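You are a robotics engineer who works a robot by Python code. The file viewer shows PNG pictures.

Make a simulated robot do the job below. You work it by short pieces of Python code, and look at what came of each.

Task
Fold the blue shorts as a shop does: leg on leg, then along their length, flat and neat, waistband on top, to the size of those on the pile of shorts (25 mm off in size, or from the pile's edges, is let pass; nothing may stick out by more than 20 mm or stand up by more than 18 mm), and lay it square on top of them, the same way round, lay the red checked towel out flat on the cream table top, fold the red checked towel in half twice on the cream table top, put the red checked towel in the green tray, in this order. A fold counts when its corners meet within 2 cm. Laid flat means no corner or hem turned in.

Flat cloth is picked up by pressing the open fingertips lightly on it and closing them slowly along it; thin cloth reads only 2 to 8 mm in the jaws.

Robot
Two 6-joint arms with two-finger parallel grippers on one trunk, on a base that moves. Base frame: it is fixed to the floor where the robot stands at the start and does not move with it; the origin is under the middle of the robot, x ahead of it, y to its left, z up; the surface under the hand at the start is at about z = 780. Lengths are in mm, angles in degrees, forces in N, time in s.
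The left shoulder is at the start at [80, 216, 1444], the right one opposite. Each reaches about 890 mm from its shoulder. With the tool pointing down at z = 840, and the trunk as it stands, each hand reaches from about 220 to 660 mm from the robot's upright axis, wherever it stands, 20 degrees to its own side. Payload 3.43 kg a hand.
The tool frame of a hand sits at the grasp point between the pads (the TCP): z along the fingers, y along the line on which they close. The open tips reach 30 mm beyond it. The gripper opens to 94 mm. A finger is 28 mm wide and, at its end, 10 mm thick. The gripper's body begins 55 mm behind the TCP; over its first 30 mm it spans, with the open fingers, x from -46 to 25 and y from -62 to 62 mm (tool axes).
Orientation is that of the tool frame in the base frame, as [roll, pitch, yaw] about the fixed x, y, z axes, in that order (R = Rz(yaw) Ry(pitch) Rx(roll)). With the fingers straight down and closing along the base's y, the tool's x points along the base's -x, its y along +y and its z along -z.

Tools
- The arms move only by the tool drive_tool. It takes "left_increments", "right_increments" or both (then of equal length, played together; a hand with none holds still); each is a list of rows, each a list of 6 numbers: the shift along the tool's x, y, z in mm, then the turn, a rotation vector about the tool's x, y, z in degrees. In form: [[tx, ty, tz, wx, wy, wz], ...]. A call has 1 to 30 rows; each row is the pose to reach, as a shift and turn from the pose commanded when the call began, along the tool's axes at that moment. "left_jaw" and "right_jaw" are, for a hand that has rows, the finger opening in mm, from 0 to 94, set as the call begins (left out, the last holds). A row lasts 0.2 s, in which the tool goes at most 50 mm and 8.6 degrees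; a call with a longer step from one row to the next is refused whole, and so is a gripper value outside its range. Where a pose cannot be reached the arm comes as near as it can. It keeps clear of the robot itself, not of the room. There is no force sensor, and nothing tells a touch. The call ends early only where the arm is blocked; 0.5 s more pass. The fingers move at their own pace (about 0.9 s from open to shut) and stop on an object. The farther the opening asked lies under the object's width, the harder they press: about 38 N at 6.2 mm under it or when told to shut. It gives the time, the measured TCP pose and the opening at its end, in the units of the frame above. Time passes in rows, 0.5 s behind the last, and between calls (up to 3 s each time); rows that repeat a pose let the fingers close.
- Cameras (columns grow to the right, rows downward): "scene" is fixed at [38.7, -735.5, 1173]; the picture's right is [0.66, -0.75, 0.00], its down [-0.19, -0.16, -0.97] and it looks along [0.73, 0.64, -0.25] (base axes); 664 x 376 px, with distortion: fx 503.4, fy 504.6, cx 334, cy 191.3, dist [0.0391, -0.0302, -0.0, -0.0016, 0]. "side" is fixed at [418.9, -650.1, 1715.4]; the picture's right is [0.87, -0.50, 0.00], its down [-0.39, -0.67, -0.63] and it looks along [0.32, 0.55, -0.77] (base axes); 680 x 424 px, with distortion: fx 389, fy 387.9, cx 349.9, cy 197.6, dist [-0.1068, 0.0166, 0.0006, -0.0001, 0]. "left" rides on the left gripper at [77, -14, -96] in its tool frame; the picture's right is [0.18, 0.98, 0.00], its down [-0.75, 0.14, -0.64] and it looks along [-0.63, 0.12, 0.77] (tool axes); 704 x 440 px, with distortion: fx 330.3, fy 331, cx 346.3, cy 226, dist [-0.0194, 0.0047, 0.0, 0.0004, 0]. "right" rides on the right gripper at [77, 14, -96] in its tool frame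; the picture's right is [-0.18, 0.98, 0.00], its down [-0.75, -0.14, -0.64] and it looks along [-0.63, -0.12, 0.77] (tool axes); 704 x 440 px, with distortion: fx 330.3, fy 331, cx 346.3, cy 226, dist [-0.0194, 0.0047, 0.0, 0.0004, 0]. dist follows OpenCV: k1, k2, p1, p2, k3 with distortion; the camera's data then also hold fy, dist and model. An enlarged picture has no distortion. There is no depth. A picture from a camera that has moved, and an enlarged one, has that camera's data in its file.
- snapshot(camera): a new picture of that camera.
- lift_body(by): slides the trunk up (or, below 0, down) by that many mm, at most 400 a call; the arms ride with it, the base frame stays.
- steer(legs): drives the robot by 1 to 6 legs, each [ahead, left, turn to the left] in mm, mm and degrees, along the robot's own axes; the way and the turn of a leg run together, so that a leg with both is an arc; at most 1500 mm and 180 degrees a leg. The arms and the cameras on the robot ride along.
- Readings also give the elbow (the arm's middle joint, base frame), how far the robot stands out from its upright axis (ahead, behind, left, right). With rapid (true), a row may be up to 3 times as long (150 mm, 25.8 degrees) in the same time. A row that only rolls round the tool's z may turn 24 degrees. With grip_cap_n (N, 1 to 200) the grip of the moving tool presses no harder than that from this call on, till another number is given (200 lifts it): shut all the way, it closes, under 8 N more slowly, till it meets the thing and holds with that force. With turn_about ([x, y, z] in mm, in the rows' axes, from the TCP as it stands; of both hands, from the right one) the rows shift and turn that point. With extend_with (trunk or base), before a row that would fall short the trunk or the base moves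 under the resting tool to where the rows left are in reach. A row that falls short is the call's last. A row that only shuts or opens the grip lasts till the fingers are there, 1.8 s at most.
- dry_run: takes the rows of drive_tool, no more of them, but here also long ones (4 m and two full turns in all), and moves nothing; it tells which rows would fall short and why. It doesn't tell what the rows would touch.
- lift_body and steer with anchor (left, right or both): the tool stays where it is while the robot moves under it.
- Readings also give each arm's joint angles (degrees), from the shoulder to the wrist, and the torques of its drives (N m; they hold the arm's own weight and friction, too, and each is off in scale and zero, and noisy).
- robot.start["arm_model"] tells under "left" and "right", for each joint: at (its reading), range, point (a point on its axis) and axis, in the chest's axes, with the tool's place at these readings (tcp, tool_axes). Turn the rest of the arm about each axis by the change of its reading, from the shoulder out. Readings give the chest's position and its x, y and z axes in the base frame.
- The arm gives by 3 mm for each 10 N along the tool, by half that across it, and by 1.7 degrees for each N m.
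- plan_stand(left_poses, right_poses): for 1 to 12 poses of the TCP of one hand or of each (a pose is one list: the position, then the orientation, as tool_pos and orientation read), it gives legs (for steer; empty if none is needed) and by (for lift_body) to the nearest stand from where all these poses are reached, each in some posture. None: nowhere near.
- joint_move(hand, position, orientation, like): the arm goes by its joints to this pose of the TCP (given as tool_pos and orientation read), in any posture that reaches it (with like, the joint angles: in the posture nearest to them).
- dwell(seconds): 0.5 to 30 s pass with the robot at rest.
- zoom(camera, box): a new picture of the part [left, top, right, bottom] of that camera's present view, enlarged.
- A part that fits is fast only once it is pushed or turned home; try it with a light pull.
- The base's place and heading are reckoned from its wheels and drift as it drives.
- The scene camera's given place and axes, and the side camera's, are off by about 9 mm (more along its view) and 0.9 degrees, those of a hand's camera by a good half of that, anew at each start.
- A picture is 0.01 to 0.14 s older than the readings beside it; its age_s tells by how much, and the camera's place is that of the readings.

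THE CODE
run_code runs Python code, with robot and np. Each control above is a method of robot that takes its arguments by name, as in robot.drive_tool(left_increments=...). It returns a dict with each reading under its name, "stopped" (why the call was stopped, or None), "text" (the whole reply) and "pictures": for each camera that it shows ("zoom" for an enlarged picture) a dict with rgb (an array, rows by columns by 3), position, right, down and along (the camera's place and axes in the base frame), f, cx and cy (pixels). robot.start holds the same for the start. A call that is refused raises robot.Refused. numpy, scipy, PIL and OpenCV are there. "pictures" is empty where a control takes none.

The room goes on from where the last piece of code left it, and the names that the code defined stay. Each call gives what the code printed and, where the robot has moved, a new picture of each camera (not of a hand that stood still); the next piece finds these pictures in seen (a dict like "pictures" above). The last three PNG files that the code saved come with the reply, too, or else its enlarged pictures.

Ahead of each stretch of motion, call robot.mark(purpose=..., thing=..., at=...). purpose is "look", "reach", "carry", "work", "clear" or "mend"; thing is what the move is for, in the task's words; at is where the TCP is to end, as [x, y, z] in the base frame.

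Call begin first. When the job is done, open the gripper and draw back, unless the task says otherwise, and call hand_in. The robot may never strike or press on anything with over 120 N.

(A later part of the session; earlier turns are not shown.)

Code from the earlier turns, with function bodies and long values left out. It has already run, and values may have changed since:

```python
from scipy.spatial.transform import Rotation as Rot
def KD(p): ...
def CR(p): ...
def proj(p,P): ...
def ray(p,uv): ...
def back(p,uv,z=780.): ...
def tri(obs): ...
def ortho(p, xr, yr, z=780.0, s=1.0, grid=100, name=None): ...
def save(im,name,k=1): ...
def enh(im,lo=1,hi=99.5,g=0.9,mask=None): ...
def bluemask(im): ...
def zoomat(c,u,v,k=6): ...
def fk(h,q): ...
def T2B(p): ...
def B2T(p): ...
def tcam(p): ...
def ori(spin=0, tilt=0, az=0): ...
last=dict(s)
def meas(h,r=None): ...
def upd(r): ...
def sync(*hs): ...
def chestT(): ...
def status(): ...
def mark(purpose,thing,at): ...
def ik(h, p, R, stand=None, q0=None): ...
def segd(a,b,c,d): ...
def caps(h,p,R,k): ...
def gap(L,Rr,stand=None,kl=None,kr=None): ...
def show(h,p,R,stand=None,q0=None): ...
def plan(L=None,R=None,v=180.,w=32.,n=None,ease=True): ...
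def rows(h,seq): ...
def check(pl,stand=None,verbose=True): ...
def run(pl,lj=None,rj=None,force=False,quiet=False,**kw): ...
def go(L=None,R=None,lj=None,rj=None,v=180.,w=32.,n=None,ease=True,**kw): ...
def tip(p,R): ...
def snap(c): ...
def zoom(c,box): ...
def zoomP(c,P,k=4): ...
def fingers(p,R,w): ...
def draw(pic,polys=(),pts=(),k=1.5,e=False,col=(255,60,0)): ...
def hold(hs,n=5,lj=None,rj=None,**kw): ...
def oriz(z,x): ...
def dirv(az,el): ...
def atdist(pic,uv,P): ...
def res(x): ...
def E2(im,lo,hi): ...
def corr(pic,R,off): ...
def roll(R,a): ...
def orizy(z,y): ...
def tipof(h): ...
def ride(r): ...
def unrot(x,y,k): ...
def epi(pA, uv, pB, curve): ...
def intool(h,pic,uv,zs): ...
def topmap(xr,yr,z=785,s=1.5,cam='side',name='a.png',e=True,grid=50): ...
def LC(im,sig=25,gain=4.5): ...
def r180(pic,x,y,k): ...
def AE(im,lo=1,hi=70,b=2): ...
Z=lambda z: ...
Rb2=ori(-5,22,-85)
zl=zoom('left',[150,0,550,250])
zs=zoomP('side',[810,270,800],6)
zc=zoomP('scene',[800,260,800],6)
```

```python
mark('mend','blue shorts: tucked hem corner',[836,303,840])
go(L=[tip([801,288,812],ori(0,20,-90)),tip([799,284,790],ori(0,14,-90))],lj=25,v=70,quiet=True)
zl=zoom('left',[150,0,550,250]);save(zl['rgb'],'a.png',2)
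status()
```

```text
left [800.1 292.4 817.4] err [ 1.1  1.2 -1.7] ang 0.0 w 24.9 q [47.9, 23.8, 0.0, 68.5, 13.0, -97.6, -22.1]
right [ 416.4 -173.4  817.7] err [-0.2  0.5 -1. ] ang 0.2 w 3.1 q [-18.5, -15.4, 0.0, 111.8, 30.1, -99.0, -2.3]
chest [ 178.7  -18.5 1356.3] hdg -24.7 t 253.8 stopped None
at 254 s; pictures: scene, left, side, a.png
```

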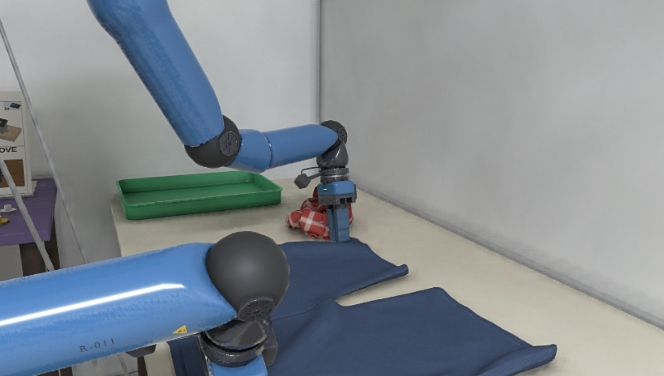

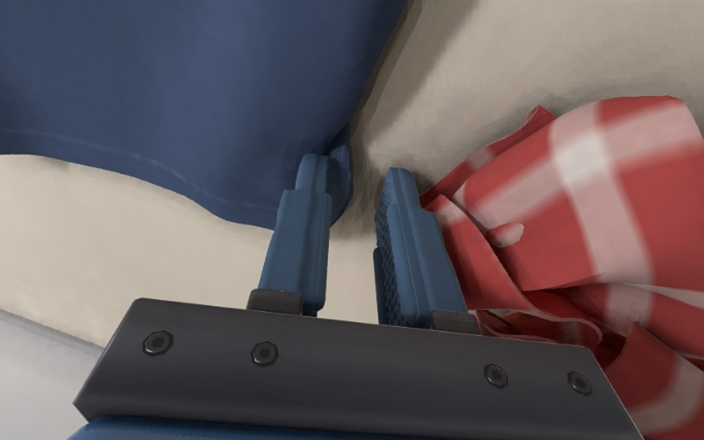

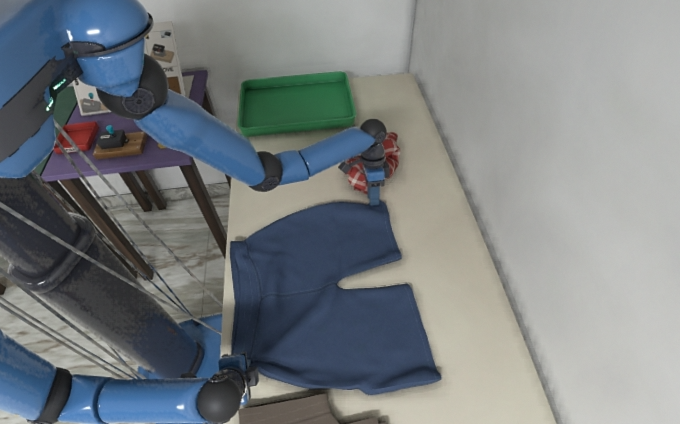

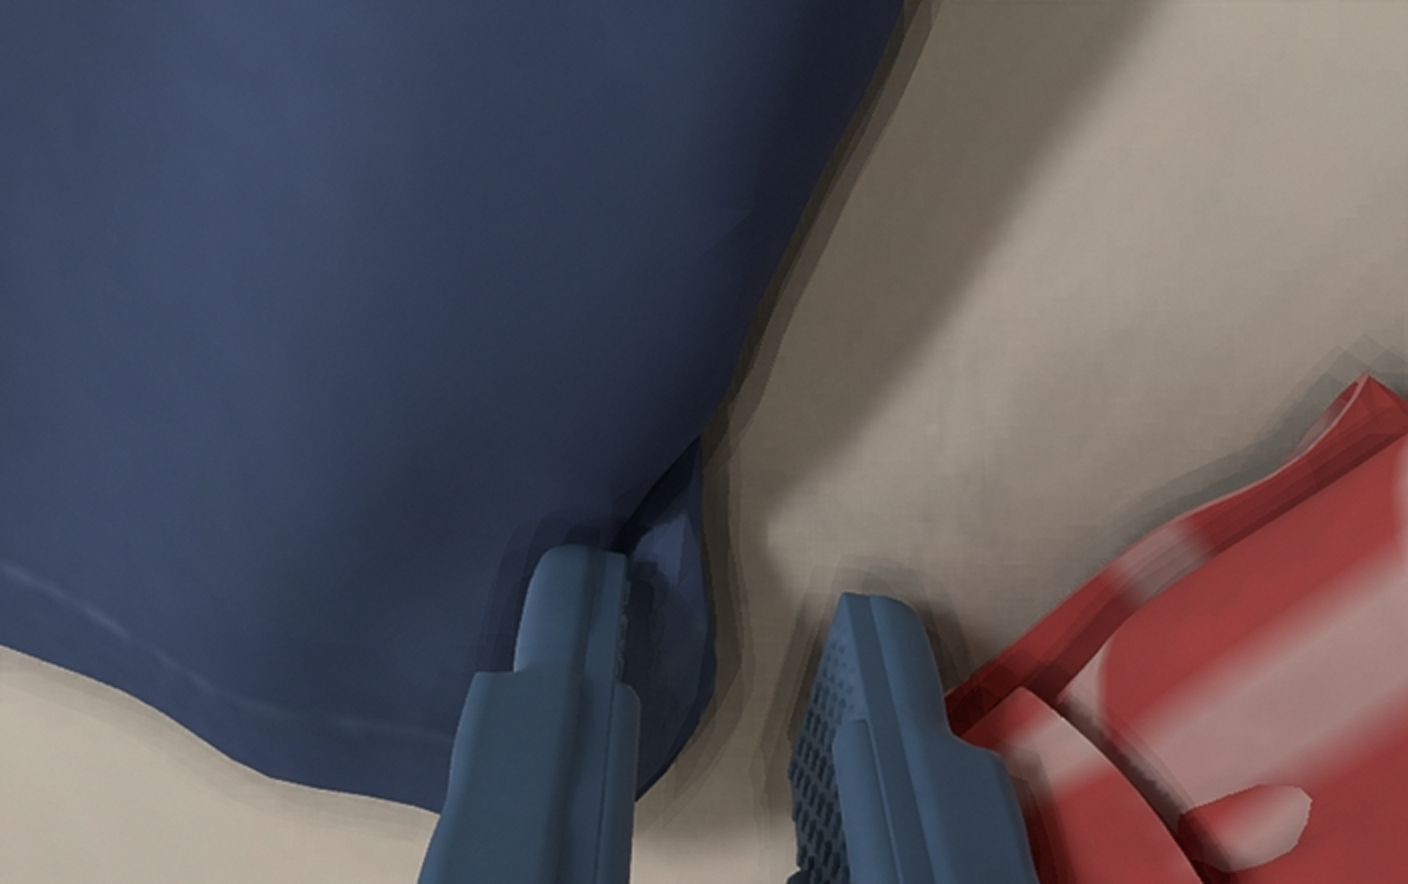

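```python
go(L=[tip([799,280,786],ori(0,12,-90))],n=5,lj=0,quiet=True);print(last['left_width'])
go(L=[tip([812,286,800],ori(-25,14,-70)),tip([828,298,808],ori(-60,18,-40))],v=70,w=40)
zl=zoom('left',[150,0,550,250]);save(zl['rgb'],'a.png',2)
topmap((640,920),(120,400),z=785,s=3.5,name='c.png',e=True,grid=25)
```

```text
2.0
left rows 9 margin 18 (j6 row 0) Dmax 599 elbow zmin 1028 dq 8 q end [ 50.  20.   0.  78.  16. -89. -84.]
arm gap 301 row 0
left [821.  304.6 833.3] err [ 0.1  0.7 -3.2] ang 0.2 w 2.1 q [49.6, 19.6, 0.0, 77.3, 16.3, -88.9, -84.1]
right [ 416.3 -173.4  817.7] err [-0.3  0.4 -1. ] ang 0.2 w 3.1 q [-18.5, -15.4, 0.0, 111.8, 30.1, -99.0, -2.2]
chest [ 178.3  -18.5 1356.6] hdg -24.7 t 257.3 stopped None
at 258 s; pictures: scene, left, side, a.png, c.png
```

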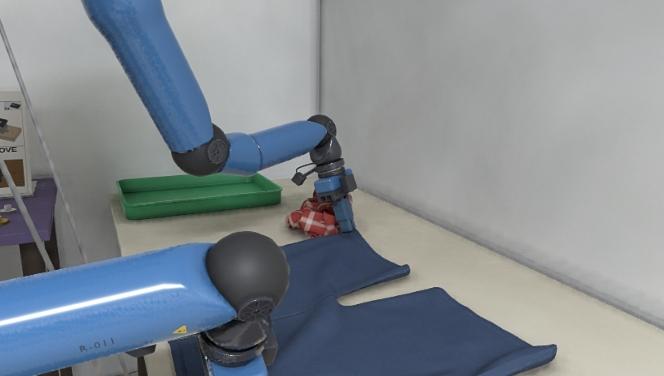

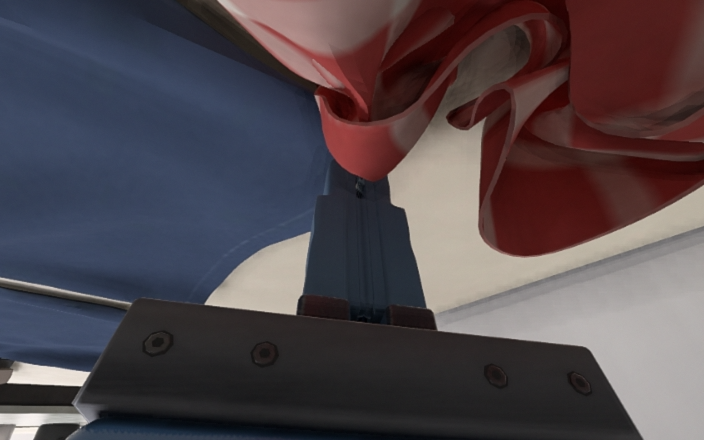

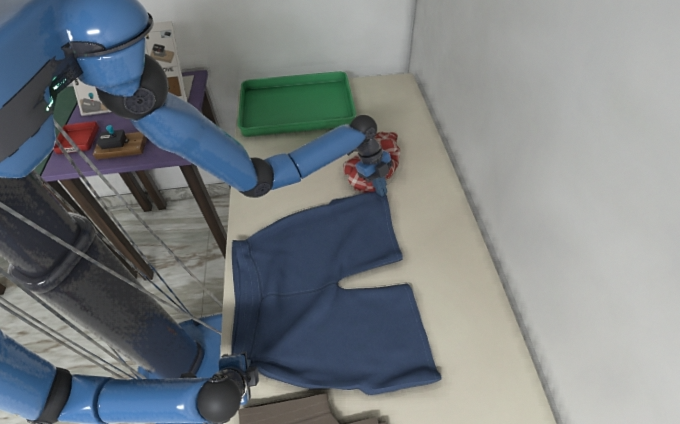

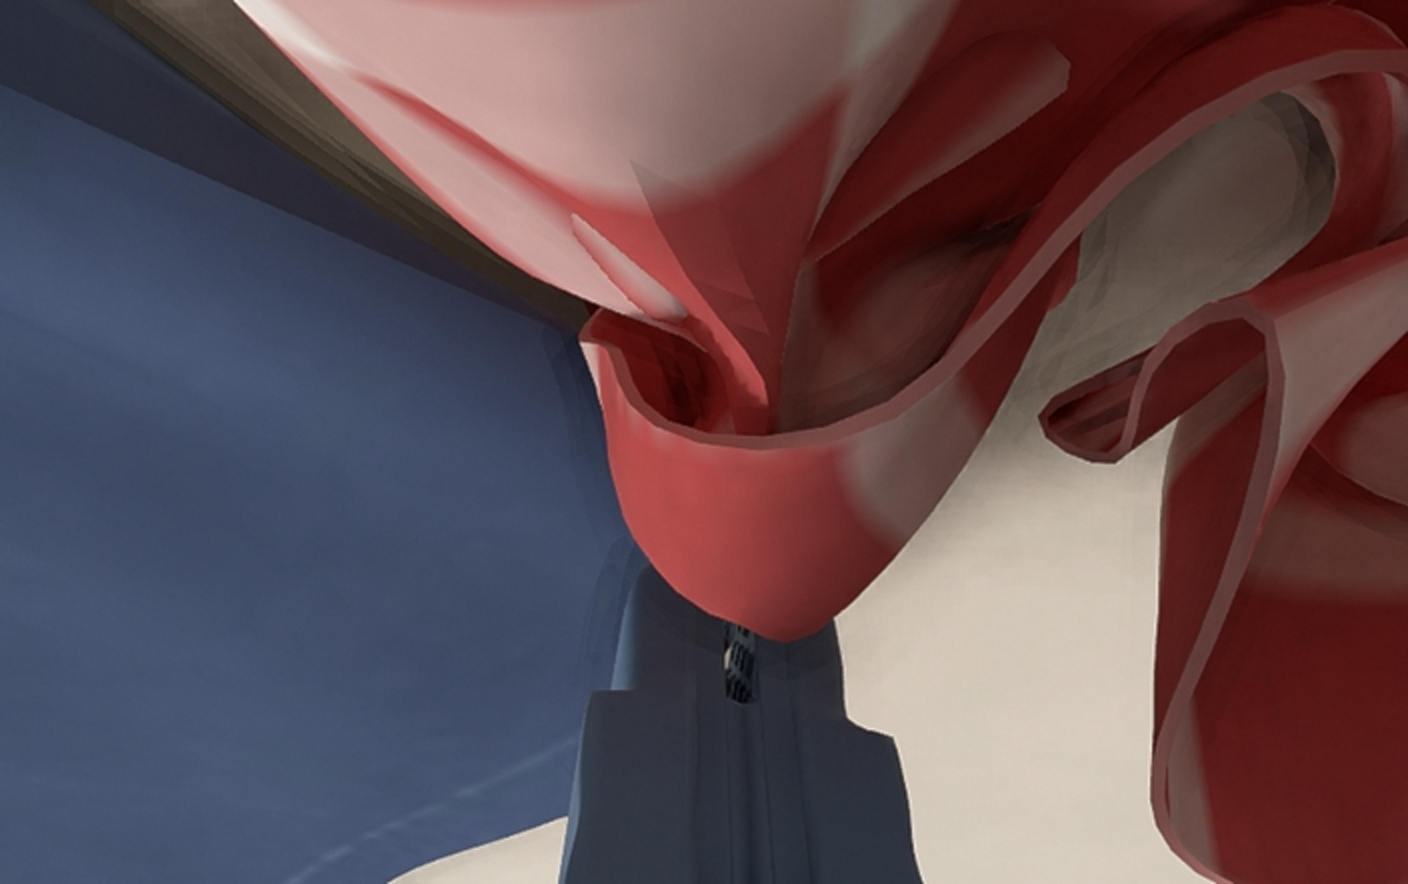

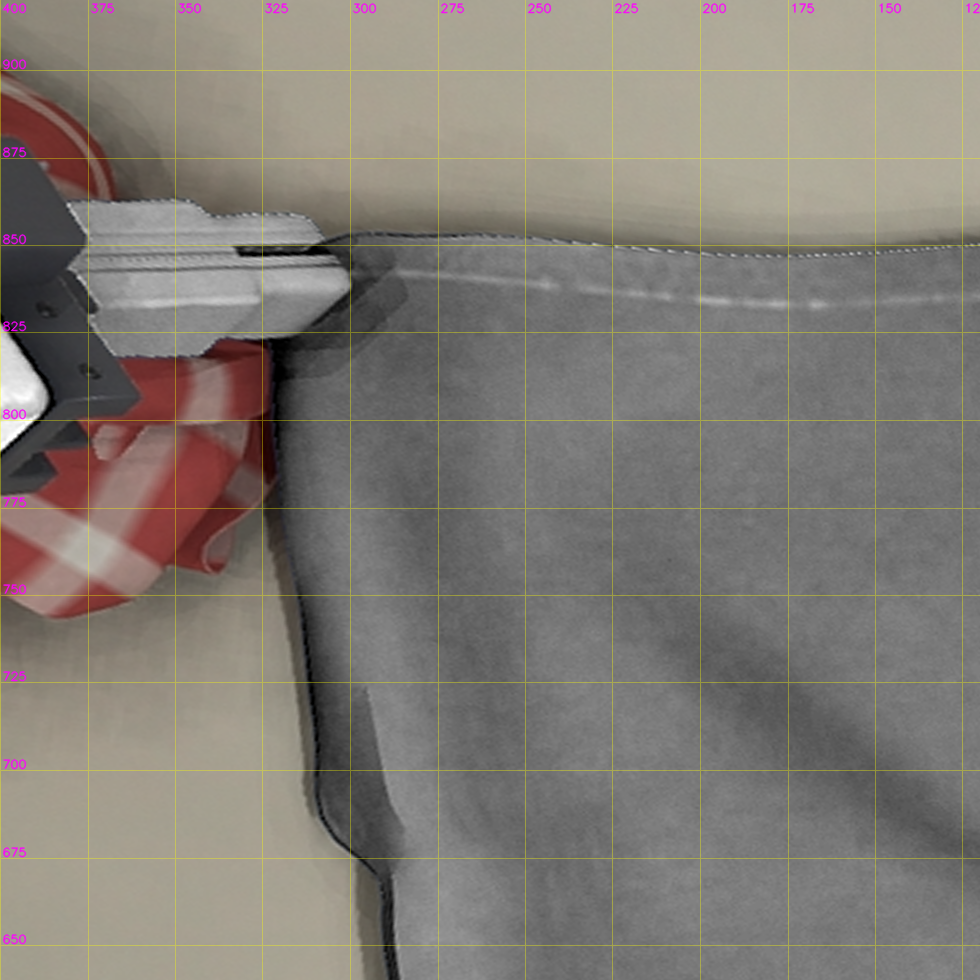

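```python
mark('clear','blue shorts: left hem corner',[815,270,880])
go(L=[tip([830,297,794],ori(-62,16,-40))],v=60,quiet=True)
go(L=[tip([831,296,796],ori(-62,16,-40)),tip([834,290,815],ori(-60,16,-40)),tip([825,200,880],ori(-35,18,-30))],lj=22,v=120,w=40)
topmap((340,960),(-350,420),z=785,s=1.5,name='c.png',e=True)
```

```text
left rows 7 margin 16 (j6 row 6) Dmax 582 elbow zmin 1014 dq 8 q end [ 37.  14.   0.  99.  12. -99. -44.]
arm gap 263 row 6
left [817.3 204.3 905.9] err [ 0.3 -0.3 -2.6] ang 0.2 w 22.1 q [36.9, 14.0, 0.0, 98.4, 12.0, -98.5, -44.0]
right [ 416.3 -173.5  817.7] err [-0.2  0.3 -1. ] ang 0.2 w 3.1 q [-18.5, -15.4, 0.0, 111.8, 30.1, -99.0, -2.2]
chest [ 178.4  -18.6 1356.6] hdg -24.7 t 260.3 stopped None
at 260 s; pictures: scene, left, side, c.png
```

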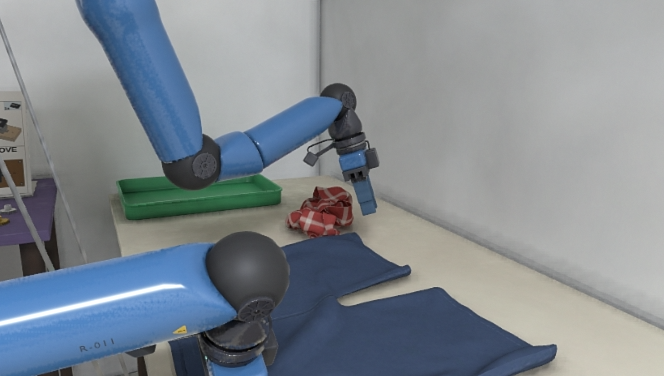

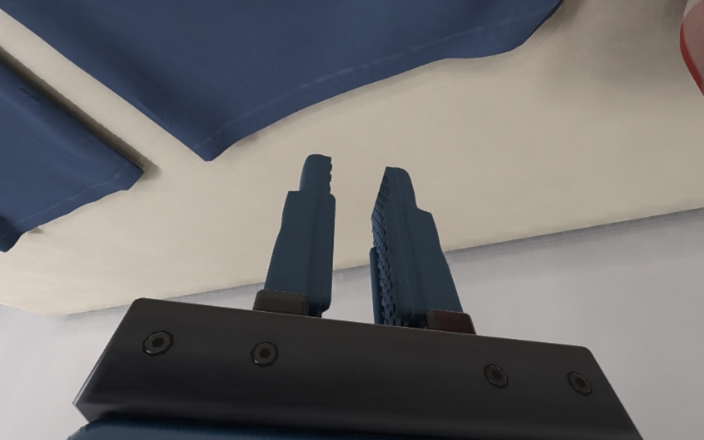

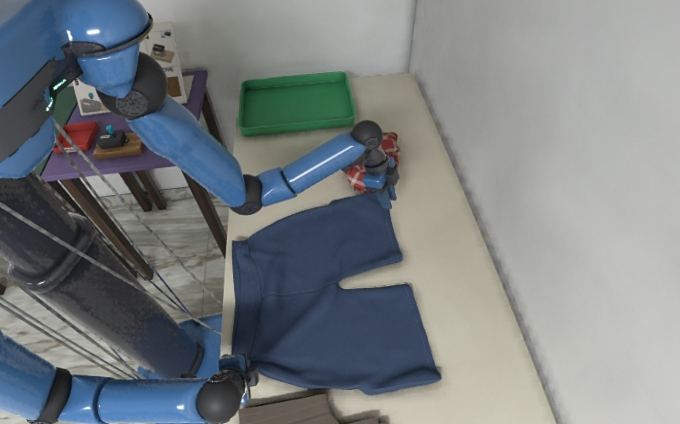

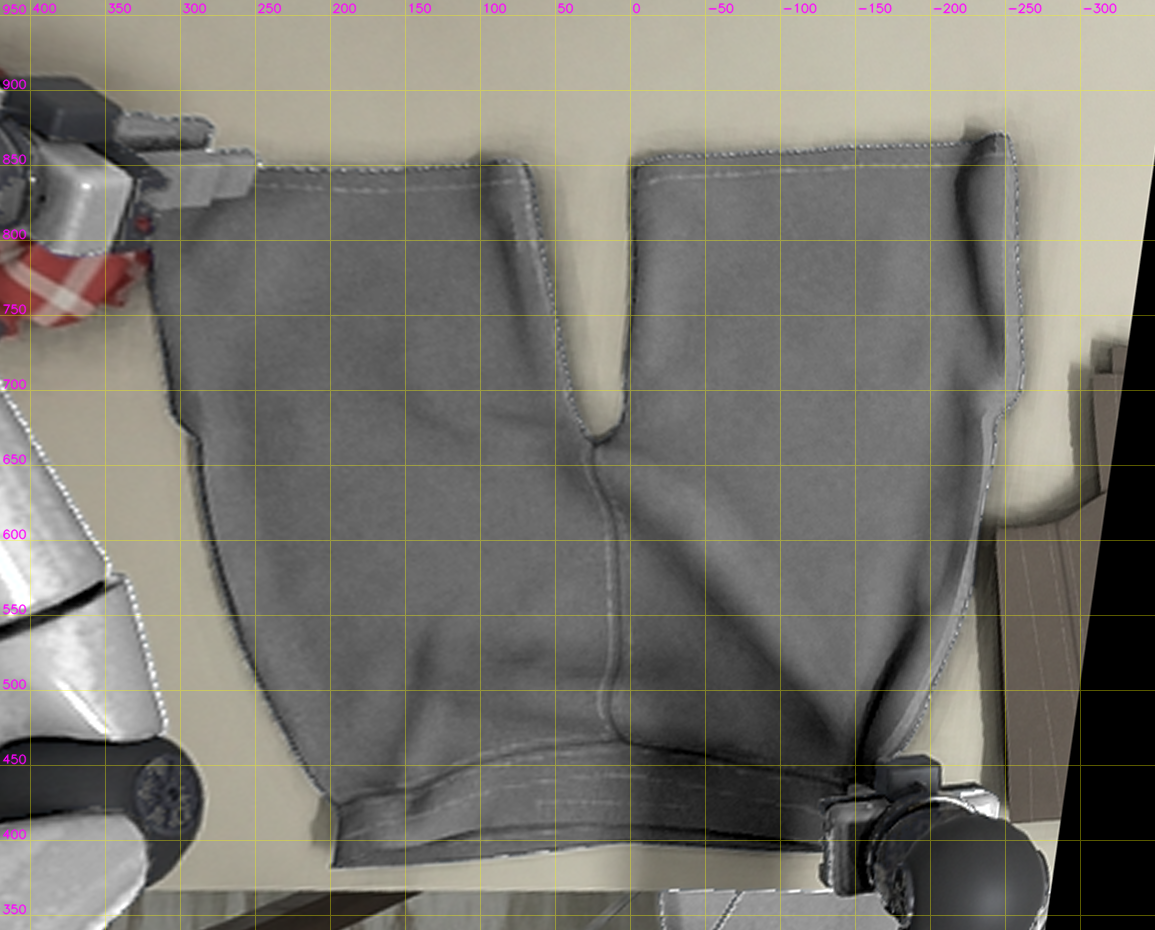

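```python
Rh=ori(0,18,-35)
mark('reach','blue shorts: right hem corner',[830,-238,810])
go(L=[tip([830,0,885],ori(-12,18,-33)),tip([832,-238,838],Rh)],lj=44,v=230)
p=snap('left');save(p['rgb'],'a.png',2)
zs=zoomP('side',[840,-240,800],5);save(draw(zs,fingers(*meas('left'),44),k=2),'b.png')
zc=zoomP('scene',[840,-240,800],4);save(draw(zc,fingers(*meas('left'),44),k=2),'c.png')
```

```text
left rows 11 margin 16 (j6 row 0) Dmax 624 elbow zmin 1013 dq 11 q end [-14.  33.   0.  61.  -1. -76.  38.]
arm gap 164 row 10
left [ 827.9 -231.1  863.6] err [ 3.4  1.6 -2.9] ang 0.4 w 43.8 q [-13.4, 33.8, 0.0, 59.6, -0.9, -75.7, 37.9]
right [ 416.2 -173.4  817.7] err [-0.4  0.4 -1. ] ang 0.2 w 3.1 q [-18.5, -15.4, 0.0, 111.8, 30.1, -99.1, -2.3]
chest [ 178.3  -18.5 1356.6] hdg -24.7 t 262.9 stopped None
at 263 s; pictures: scene, left, side, a.png, b.png, c.png
```

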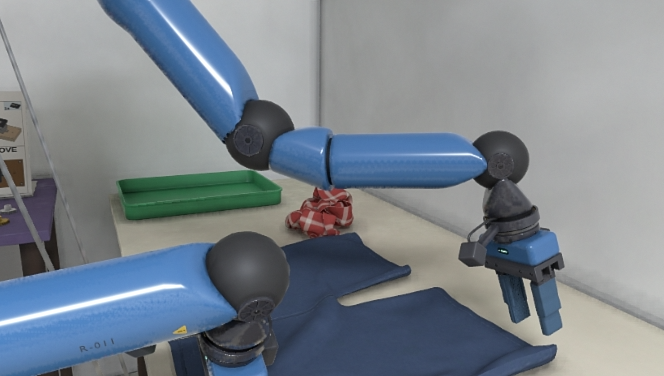

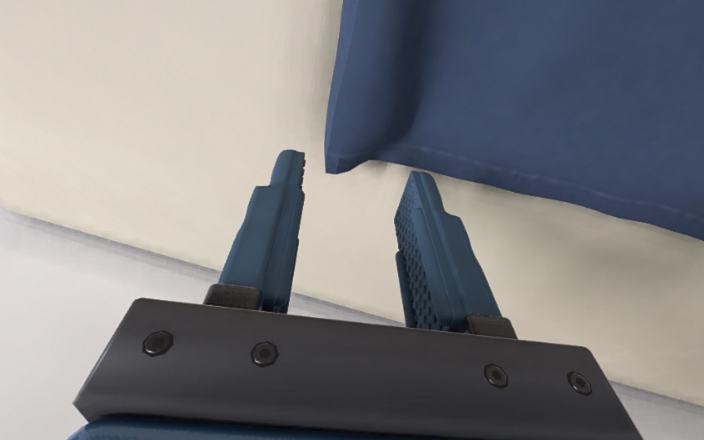

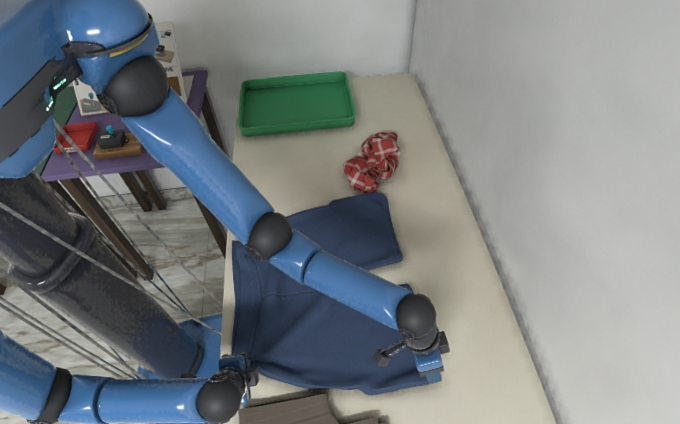

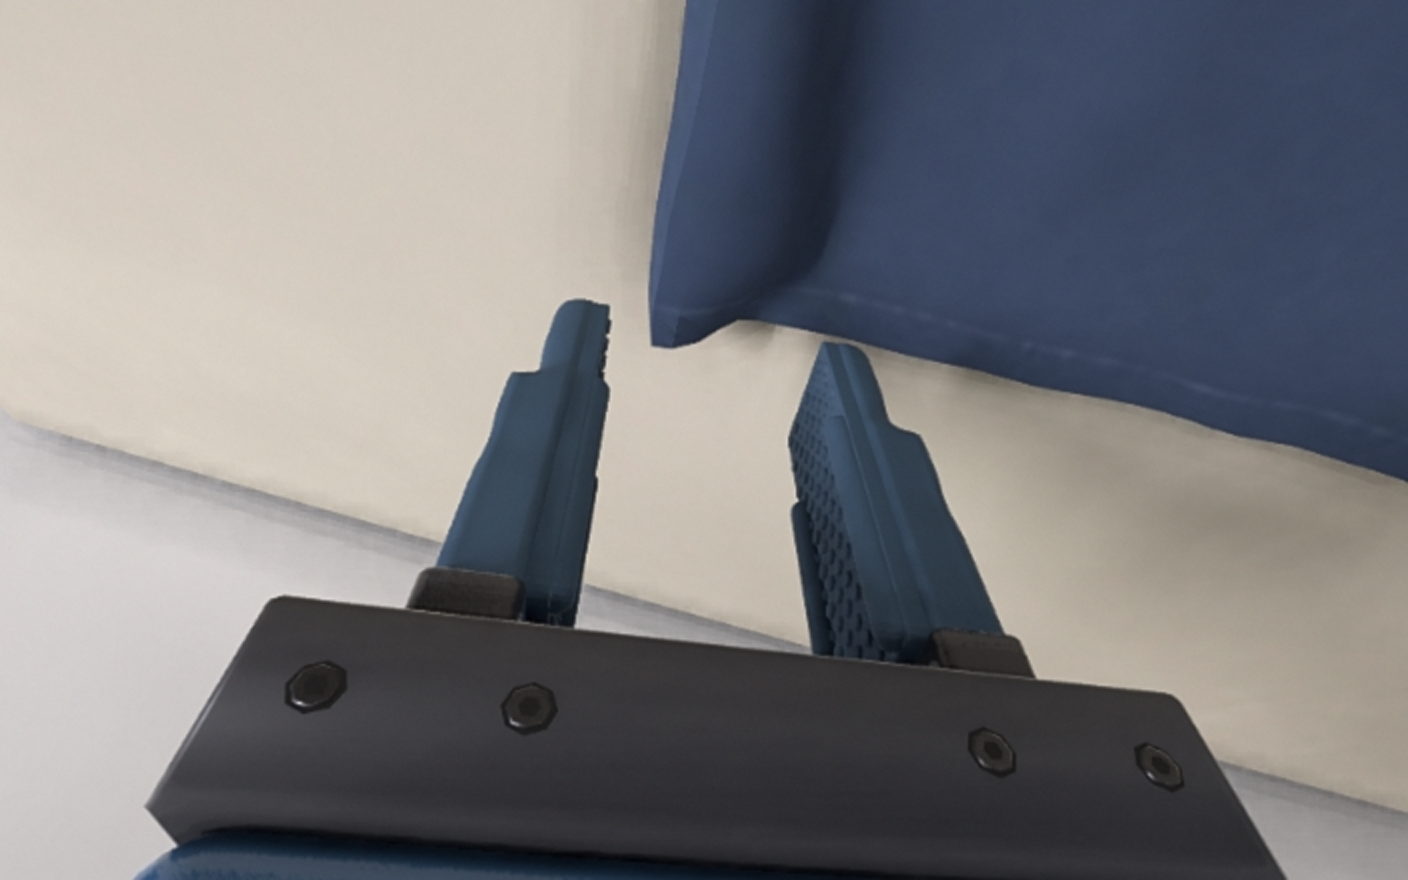

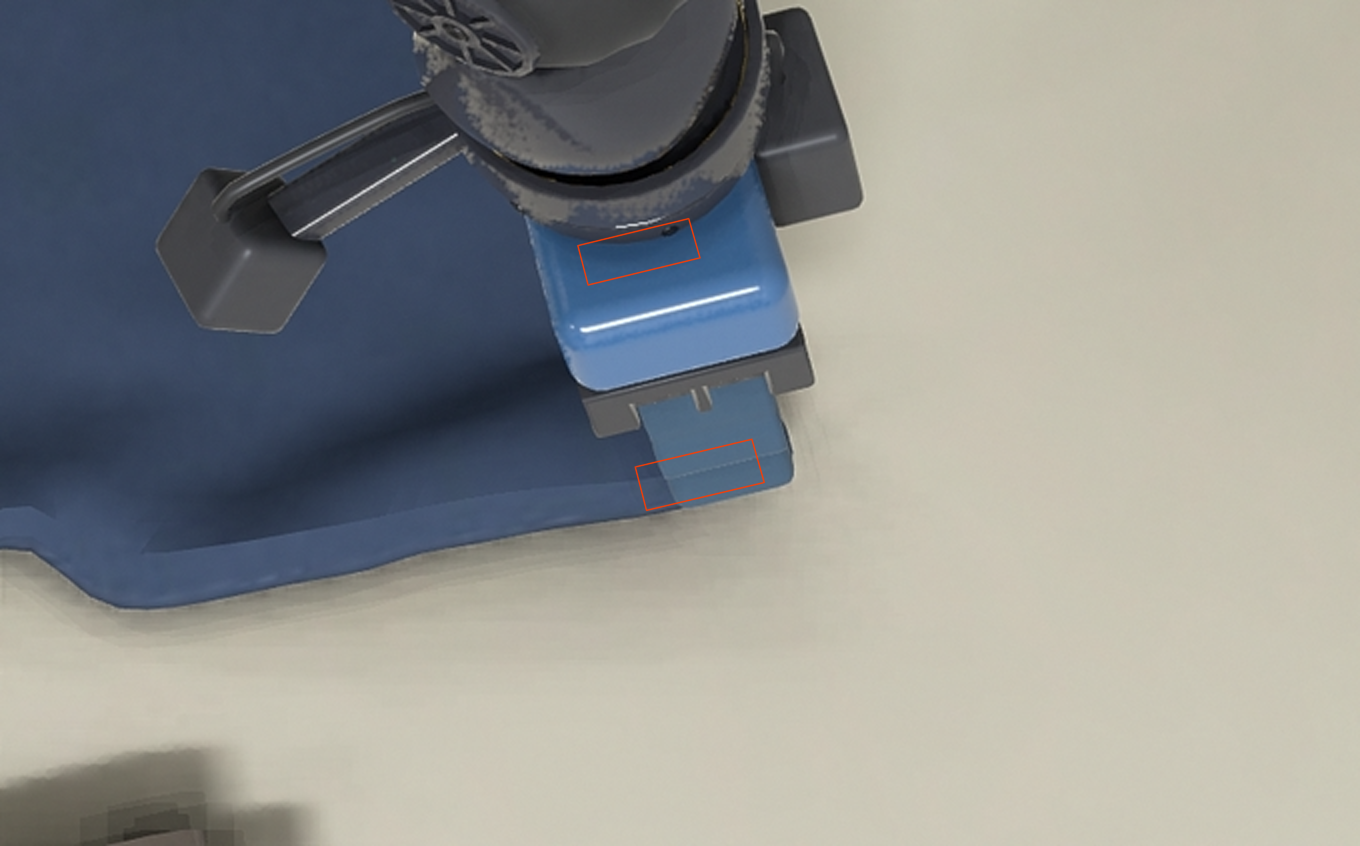

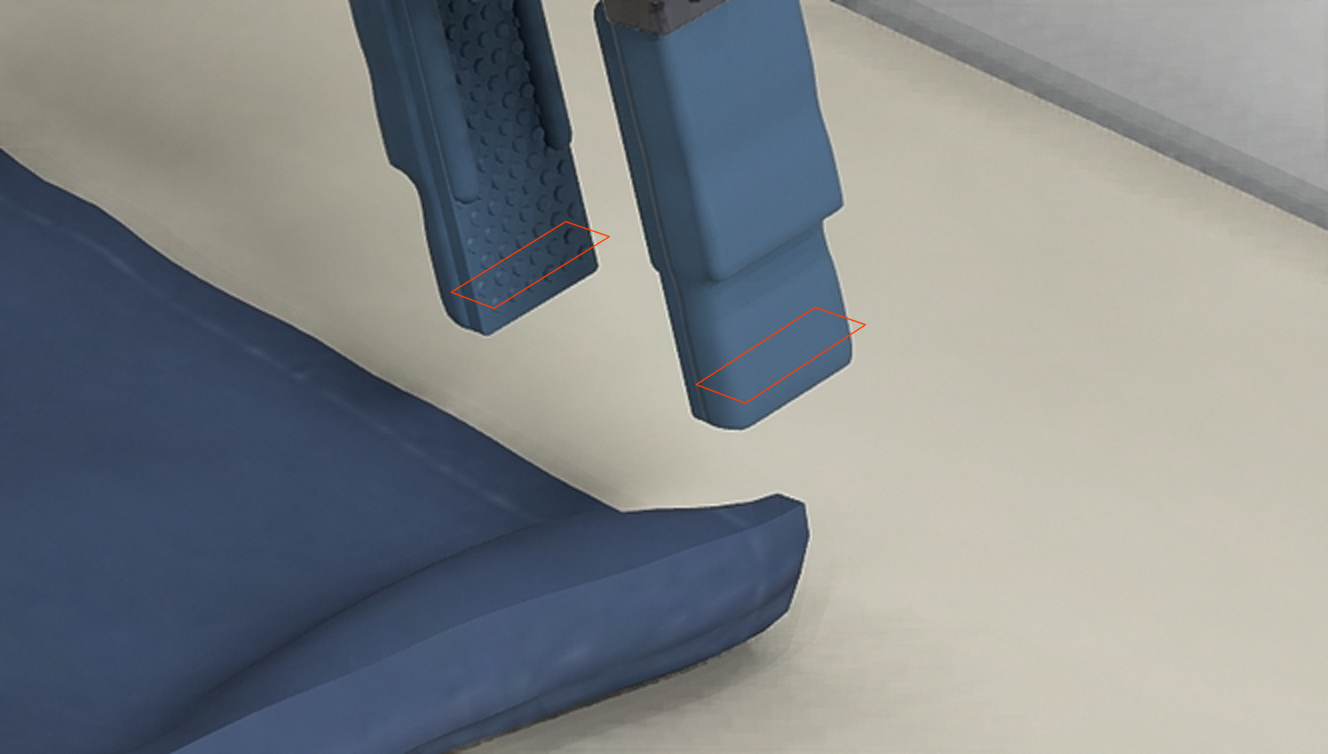

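```python
X,e=tri([(p,(660/2,346/2)),(zc,(795/2,497/2))]);print('corner top',X,e)
for z in(795,805):print(z,back(p,(652/2,345/2),z),back(p,(672/2,100/2),z))
print('valley',back(p,(835/2,240/2),786),back(p,(790/2,325/2),786))
def rideT(P,s0,s1):
    R0_=Rot.from_euler('z',s0[3],degrees=True).as_matrix();R1_=Rot.from_euler('z',s1[3],degrees=True).as_matrix()
    M=R1_@R0_.T
    return (np.array(s1[:3])+M@(P[0]-np.array(s0[:3])),M@P[1])
def stand():
    c,Rc=chestT();return (c[0],c[1],c[2],np.degrees(np.arctan2(Rc[1,0],Rc[0,0])))
def legto(s1,s0=None):
    s0=s0 or stand();th=np.radians(s1[3]-s0[3]);h=np.radians(s0[3])
    d=np.array([[np.cos(h),np.sin(h)],[-np.sin(h),np.cos(h)]])@(np.array(s1[:2])-np.array(s0[:2]))
    s,c=(np.sin(th)/th,(1-np.cos(th))/th) if abs(th)>1e-6 else(1,0)
    a=np.linalg.solve([[s,-c],[c,s]],d);return [float(round(a[0],1)),float(round(a[1],1)),float(round(np.degrees(th),1))]
S1=stand();S2=(152,160,S1[2],-10)
L1=tip([838,-140,945],ori(-3,20,-10));R1=tip([417,-103,885],ori(-3,18,60))
show('left',*L1,stand=S1);show('right',*R1,stand=S1);print(gap(L1,R1,S1))
L2=rideT(L1,S1,S2);R2=rideT(R1,S1,S2)
print('after ride tips',L2[0]+30*L2[1][:,2],R2[0]+30*R2[1][:,2])
L3=tip([822,310,803],ori(8,25,-50));R3=tip([403,190,803],ori(8,10,-90))
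show('left',*L3,stand=S2);show('right',*R3,stand=S2);print(gap(L3,R3,S2),legto(S2),last['stands out'])
```

```text
corner top [ 864.3 -248.6  800.3] [3.1, 3.1]
795 [ 874.6 -252.8  795. ] [ 799.6 -256.5  795. ]
805 [ 864.3 -251.3  805. ] [ 794.6 -254.7  805. ]
valley [ 828.2 -210.7  786. ] [ 859.9 -213.9  786. ]
left [ 828. -138.  973.] q [ -8.  27.   0.  90.  -8. -99.  27.] margin 16(j6) D 533 elbow z 1052 OK
right [ 412. -111.  914.] q [ -45.  -16.    0.  133.   12. -102.   27.] margin 13(j6) D 342 elbow z 998 OK
69.22045615382316
after ride tips [820.9 209.6 945. ] [404.3 138.7 885. ]
left [814. 320. 830.] q [ 13.  22.   0.  71.  20. -78.   3.] margin 37(j6) D 598 elbow z 1036 OK
right [403. 195. 833.] q [ -65.    1.    0.  102.   -6. -112.   45.] margin 3(j6) D 486 elbow z 995 OK
23.95929828914572 [-78.5, 163.0, 14.7] [711.0, 369.0, 375.0, 380.0]
at 263 s; pictures: none, as the robot has not moved
```

```python
for S2 in [(152,160,S1[2],-10),(150,180,S1[2],-10),(150,180,S1[2],-5),(140,170,S1[2],-8)]:
  print(S2)
  L2=rideT(L1,S1,S2);R2=rideT(R1,S1,S2)
  print('after ride tips',L2[0]+30*L2[1][:,2],R2[0]+30*R2[1][:,2])
  for Rr in(ori(8,10,-90),ori(8,8,-45),ori(8,0,0),ori(8,10,0)):
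    R3=tip([403,190,803],Rr);k=ik('right',*R3,S2);print('   margin %.0f gap %.0f'%(k['margin'],gap(L3,R3,S2)), 'D left %.0f'%ik('left',*L3,S2)['D'])
```

```text
(152, 160, np.float64(1356.6), -10)
after ride tips [820.9 209.6 945. ] [404.3 138.7 885. ]
   margin 3 gap 24 D left 598
   margin 9 gap 46 D left 598
   margin 10 gap 63 D left 598
   margin 16 gap 73 D left 598
(150, 180, np.float64(1356.6), -10)
after ride tips [818.9 229.6 945. ] [402.3 158.7 885. ]
   margin 3 gap 37 D left 599
   margin 9 gap 59 D left 599
   margin 10 gap 77 D left 599
   margin 17 gap 86 D left 599
(150, 180, np.float64(1356.6), -5)
after ride tips [812.1 287.7 945. ] [403.2 180.8 885. ]
   margin 3 gap 44 D left 613
   margin 9 gap 66 D left 613
   margin 10 gap 84 D left 613
   margin 17 gap 93 D left 613
(140, 170, np.float64(1356.6), -8)
after ride tips [806.8 242.9 945. ] [392.9 157.6 885. ]
   margin 3 gap 35 D left 613
   margin 9 gap 57 D left 613
   margin 10 gap 74 D left 613
   margin 17 gap 84 D left 613
at 263 s; pictures: none, as the robot has not moved
```

```python
Rh=ori(2,15,-25)
mark('reach','blue shorts: right hem corner',[836,-237,815])
go(L=[tip([841,-240,810],Rh),tip([842,-241,788],Rh)],v=90,quiet=True)
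go(L=[tip([842,-241,785],Rh)],n=6,lj=0)
zl=zoom('left',[150,0,550,250]);save(zl['rgb'],'a.png',2)
zc=zoomP('scene',[840,-240,800],4);save(zc['rgb'],'c.png',2)
```

```text
left rows 6 margin 34 (j4 row 5) Dmax 669 elbow zmin 1111 dq 0 q end [-14.  42.   0.  36.  -4. -64.  42.]
arm gap 186 row 0
left [ 837.9 -237.9  816. ] err [ 3.  -0.2  2. ] ang 0.2 w 2.8 q [-14.0, 42.4, 0.0, 35.8, -3.8, -63.5, 42.0]
right [ 415.8 -173.   817.9] err [-0.7  0.8 -0.8] ang 0.1 w 3.1 q [-18.5, -15.4, 0.0, 111.8, 30.1, -99.0, -2.3]
chest [ 177.1  -17.9 1357.3] hdg -24.7 t 266.1 stopped None
at 266 s; pictures: scene, left, side, a.png, c.png
```

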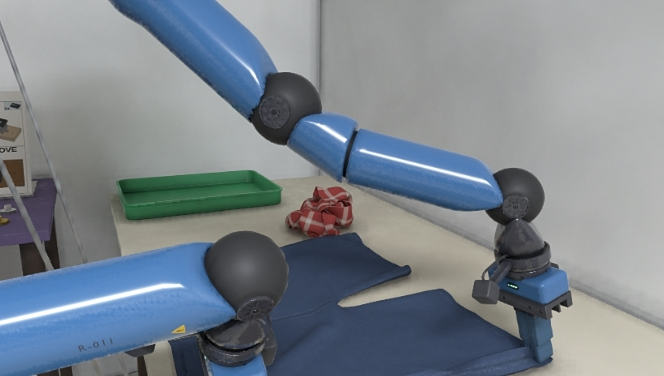

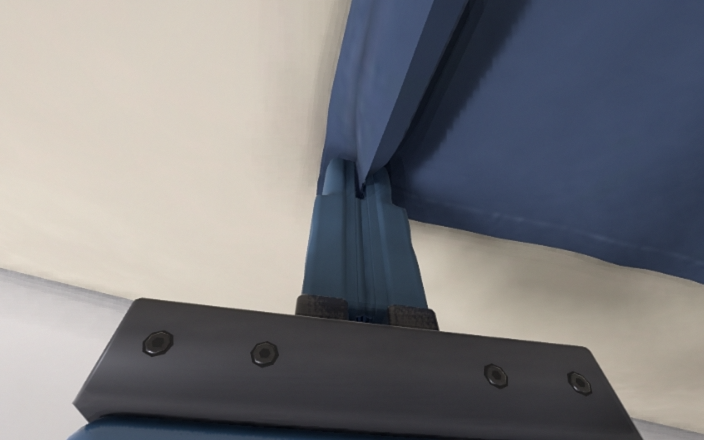

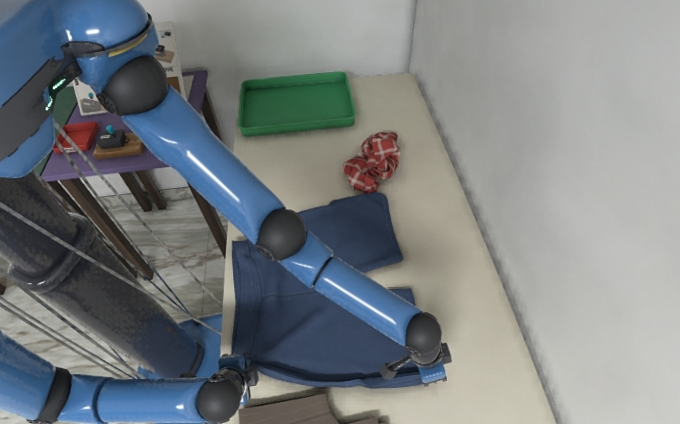

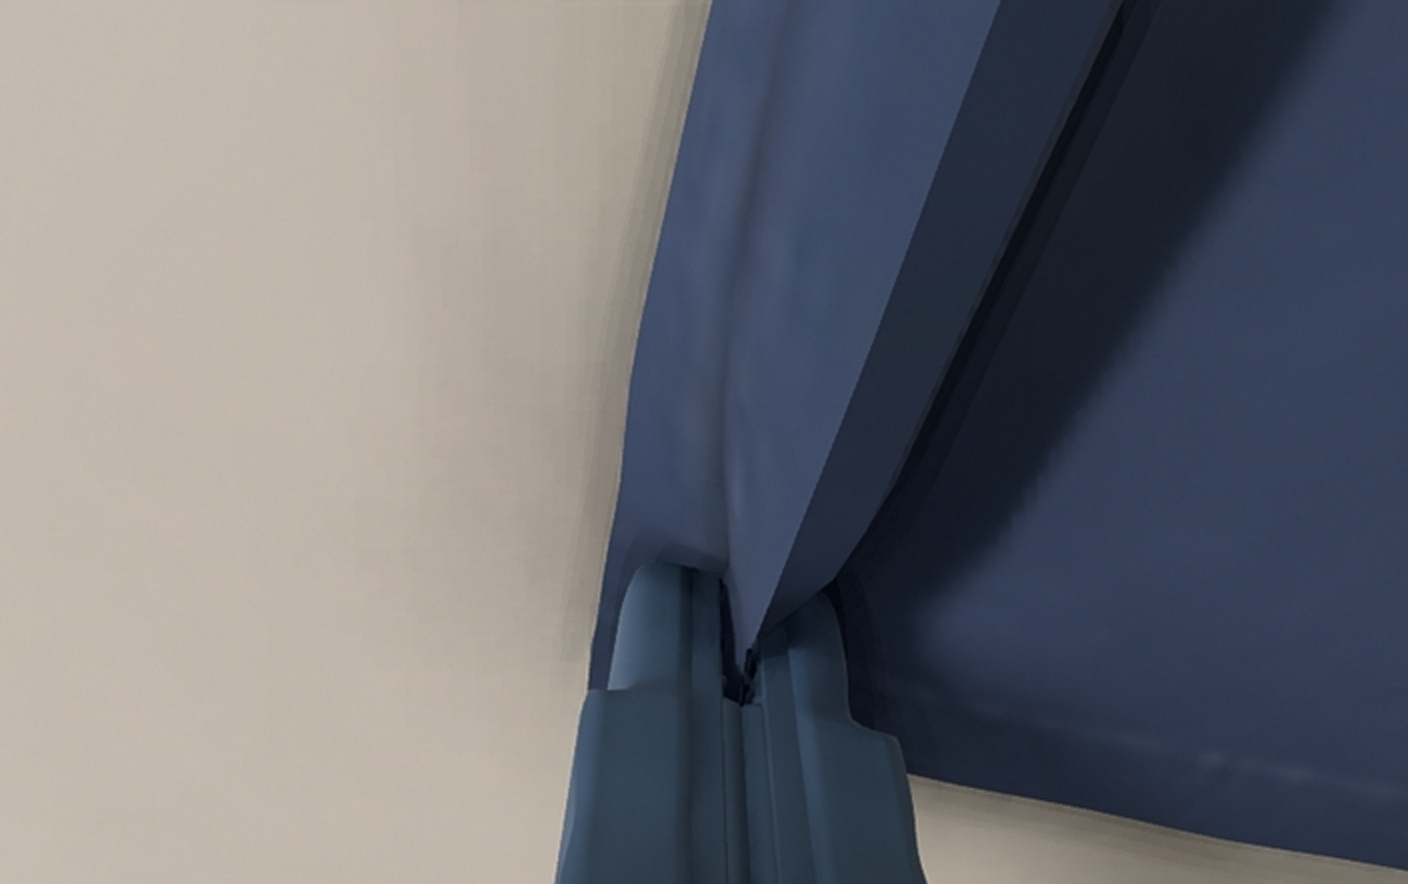

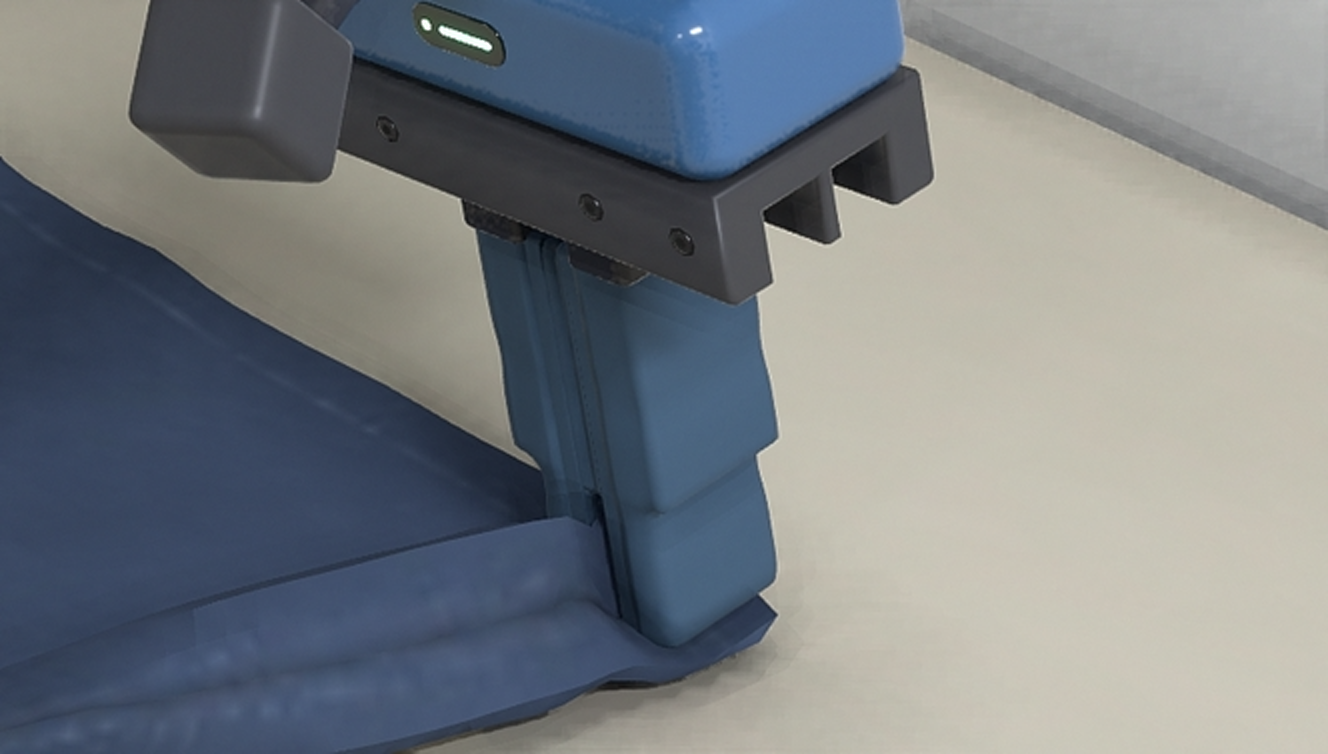

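```python
S1=stand()
L1=tip([838,-145,945],ori(-3,18,-10));R1=tip([417,-108,885],ori(-3,18,55))
for S2 in [(150,110,S1[2],-12),(150,125,S1[2],-12),(155,130,S1[2],-14),(150,140,S1[2],-13)]:
  L2=rideT(L1,S1,S2);R2=rideT(R1,S1,S2)
  print(S2,'after ride tips',L2[0]+30*L2[1][:,2],R2[0]+30*R2[1][:,2])
  for Rl in (ori(8,25,-50),ori(8,28,-70)):
   L3=tip([822,310,803],Rl)
   for Rr in(ori(8,8,-45),ori(8,0,0),ori(8,10,0)):
    R3=tip([403,190,803],Rr);k=ik('right',*R3,S2);print('   margin %.0f gap %.0f'%(k['margin'],gap(L3,R3,S2)), 'D left %.0f'%ik('left',*L3,S2)['D'])
```

```text
(150, 110, np.float64(1357.3), -12) after ride tips [822.7 130.9 945. ] [403.8  74.7 885. ]
   margin 10 gap 14 D left 599
   margin 11 gap 29 D left 599
   margin 16 gap 41 D left 599
   margin 10 gap 41 D left 628
   margin 11 gap 52 D left 628
   margin 16 gap 68 D left 628
(150, 125, np.float64(1357.3), -12) after ride tips [822.7 145.9 945. ] [403.8  89.7 885. ]
   margin 10 gap 22 D left 597
   margin 11 gap 38 D left 597
   margin 16 gap 49 D left 597
   margin 10 gap 48 D left 625
   margin 11 gap 60 D left 625
   margin 16 gap 75 D left 625
(155, 130, np.float64(1357.3), -14) after ride tips [828.  127.4 945. ] [407.5  85.8 885. ]
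   margin 10 gap 21 D left 588
   margin 11 gap 37 D left 588
   margin 17 gap 48 D left 588
   margin 10 gap 45 D left 616
   margin 11 gap 57 D left 616
   margin 17 gap 72 D left 616
(150, 140, np.float64(1357.3), -13) after ride tips [823.  149.2 945. ] [403.2 100.3 885. ]
   margin 10 gap 29 D left 593
   margin 11 gap 46 D left 593
   margin 17 gap 56 D left 593
   margin 10 gap 53 D left 621
   margin 11 gap 66 D left 621
   margin 17 gap 80 D left 621
at 266 s; pictures: none, as the robot has not moved
```

```python
S2=(150,122,S1[2],-12)
mark('work','blue shorts: fold leg on leg',[815,320,832])
go(L=[tip([841,-216,858],ori(0,16,-20)),L1],R=[tip([417,-146,834],ori(-1,25,80)),R1],v=150)
save(snap('scene')['rgb'],'a.png',2)
topmap((340,960),(-350,420),z=785,s=1.5,name='c.png',e=True)
```

```text
left rows 8 margin 15 (j6 row 7) Dmax 660 elbow zmin 1059 dq 10 q end [  -8.   29.    0.   88.   -7. -100.   28.]
right rows 8 margin 14 (j4 row 7) Dmax 434 elbow zmin 999 dq 5 q end [ -45.  -17.    0.  133.   10. -101.   27.]
arm gap 76 row 7
left [ 830.1 -143.2  971.6] err [ 1.2  0.2 -1.9] ang 0.2 w 2.8 q [-8.2, 29.1, 0.0, 87.4, -7.0, -99.9, 27.8]
right [ 410.6 -114.5  913.8] err [-1.1  1.1  0.3] ang 0.4 w 3.1 q [-45.0, -17.3, 0.0, 133.7, 10.7, -101.1, 26.6]
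chest [ 177.2  -17.7 1358.6] hdg -24.7 t 268.3 stopped None
at 269 s; pictures: scene, right, left, side, a.png, c.png
```

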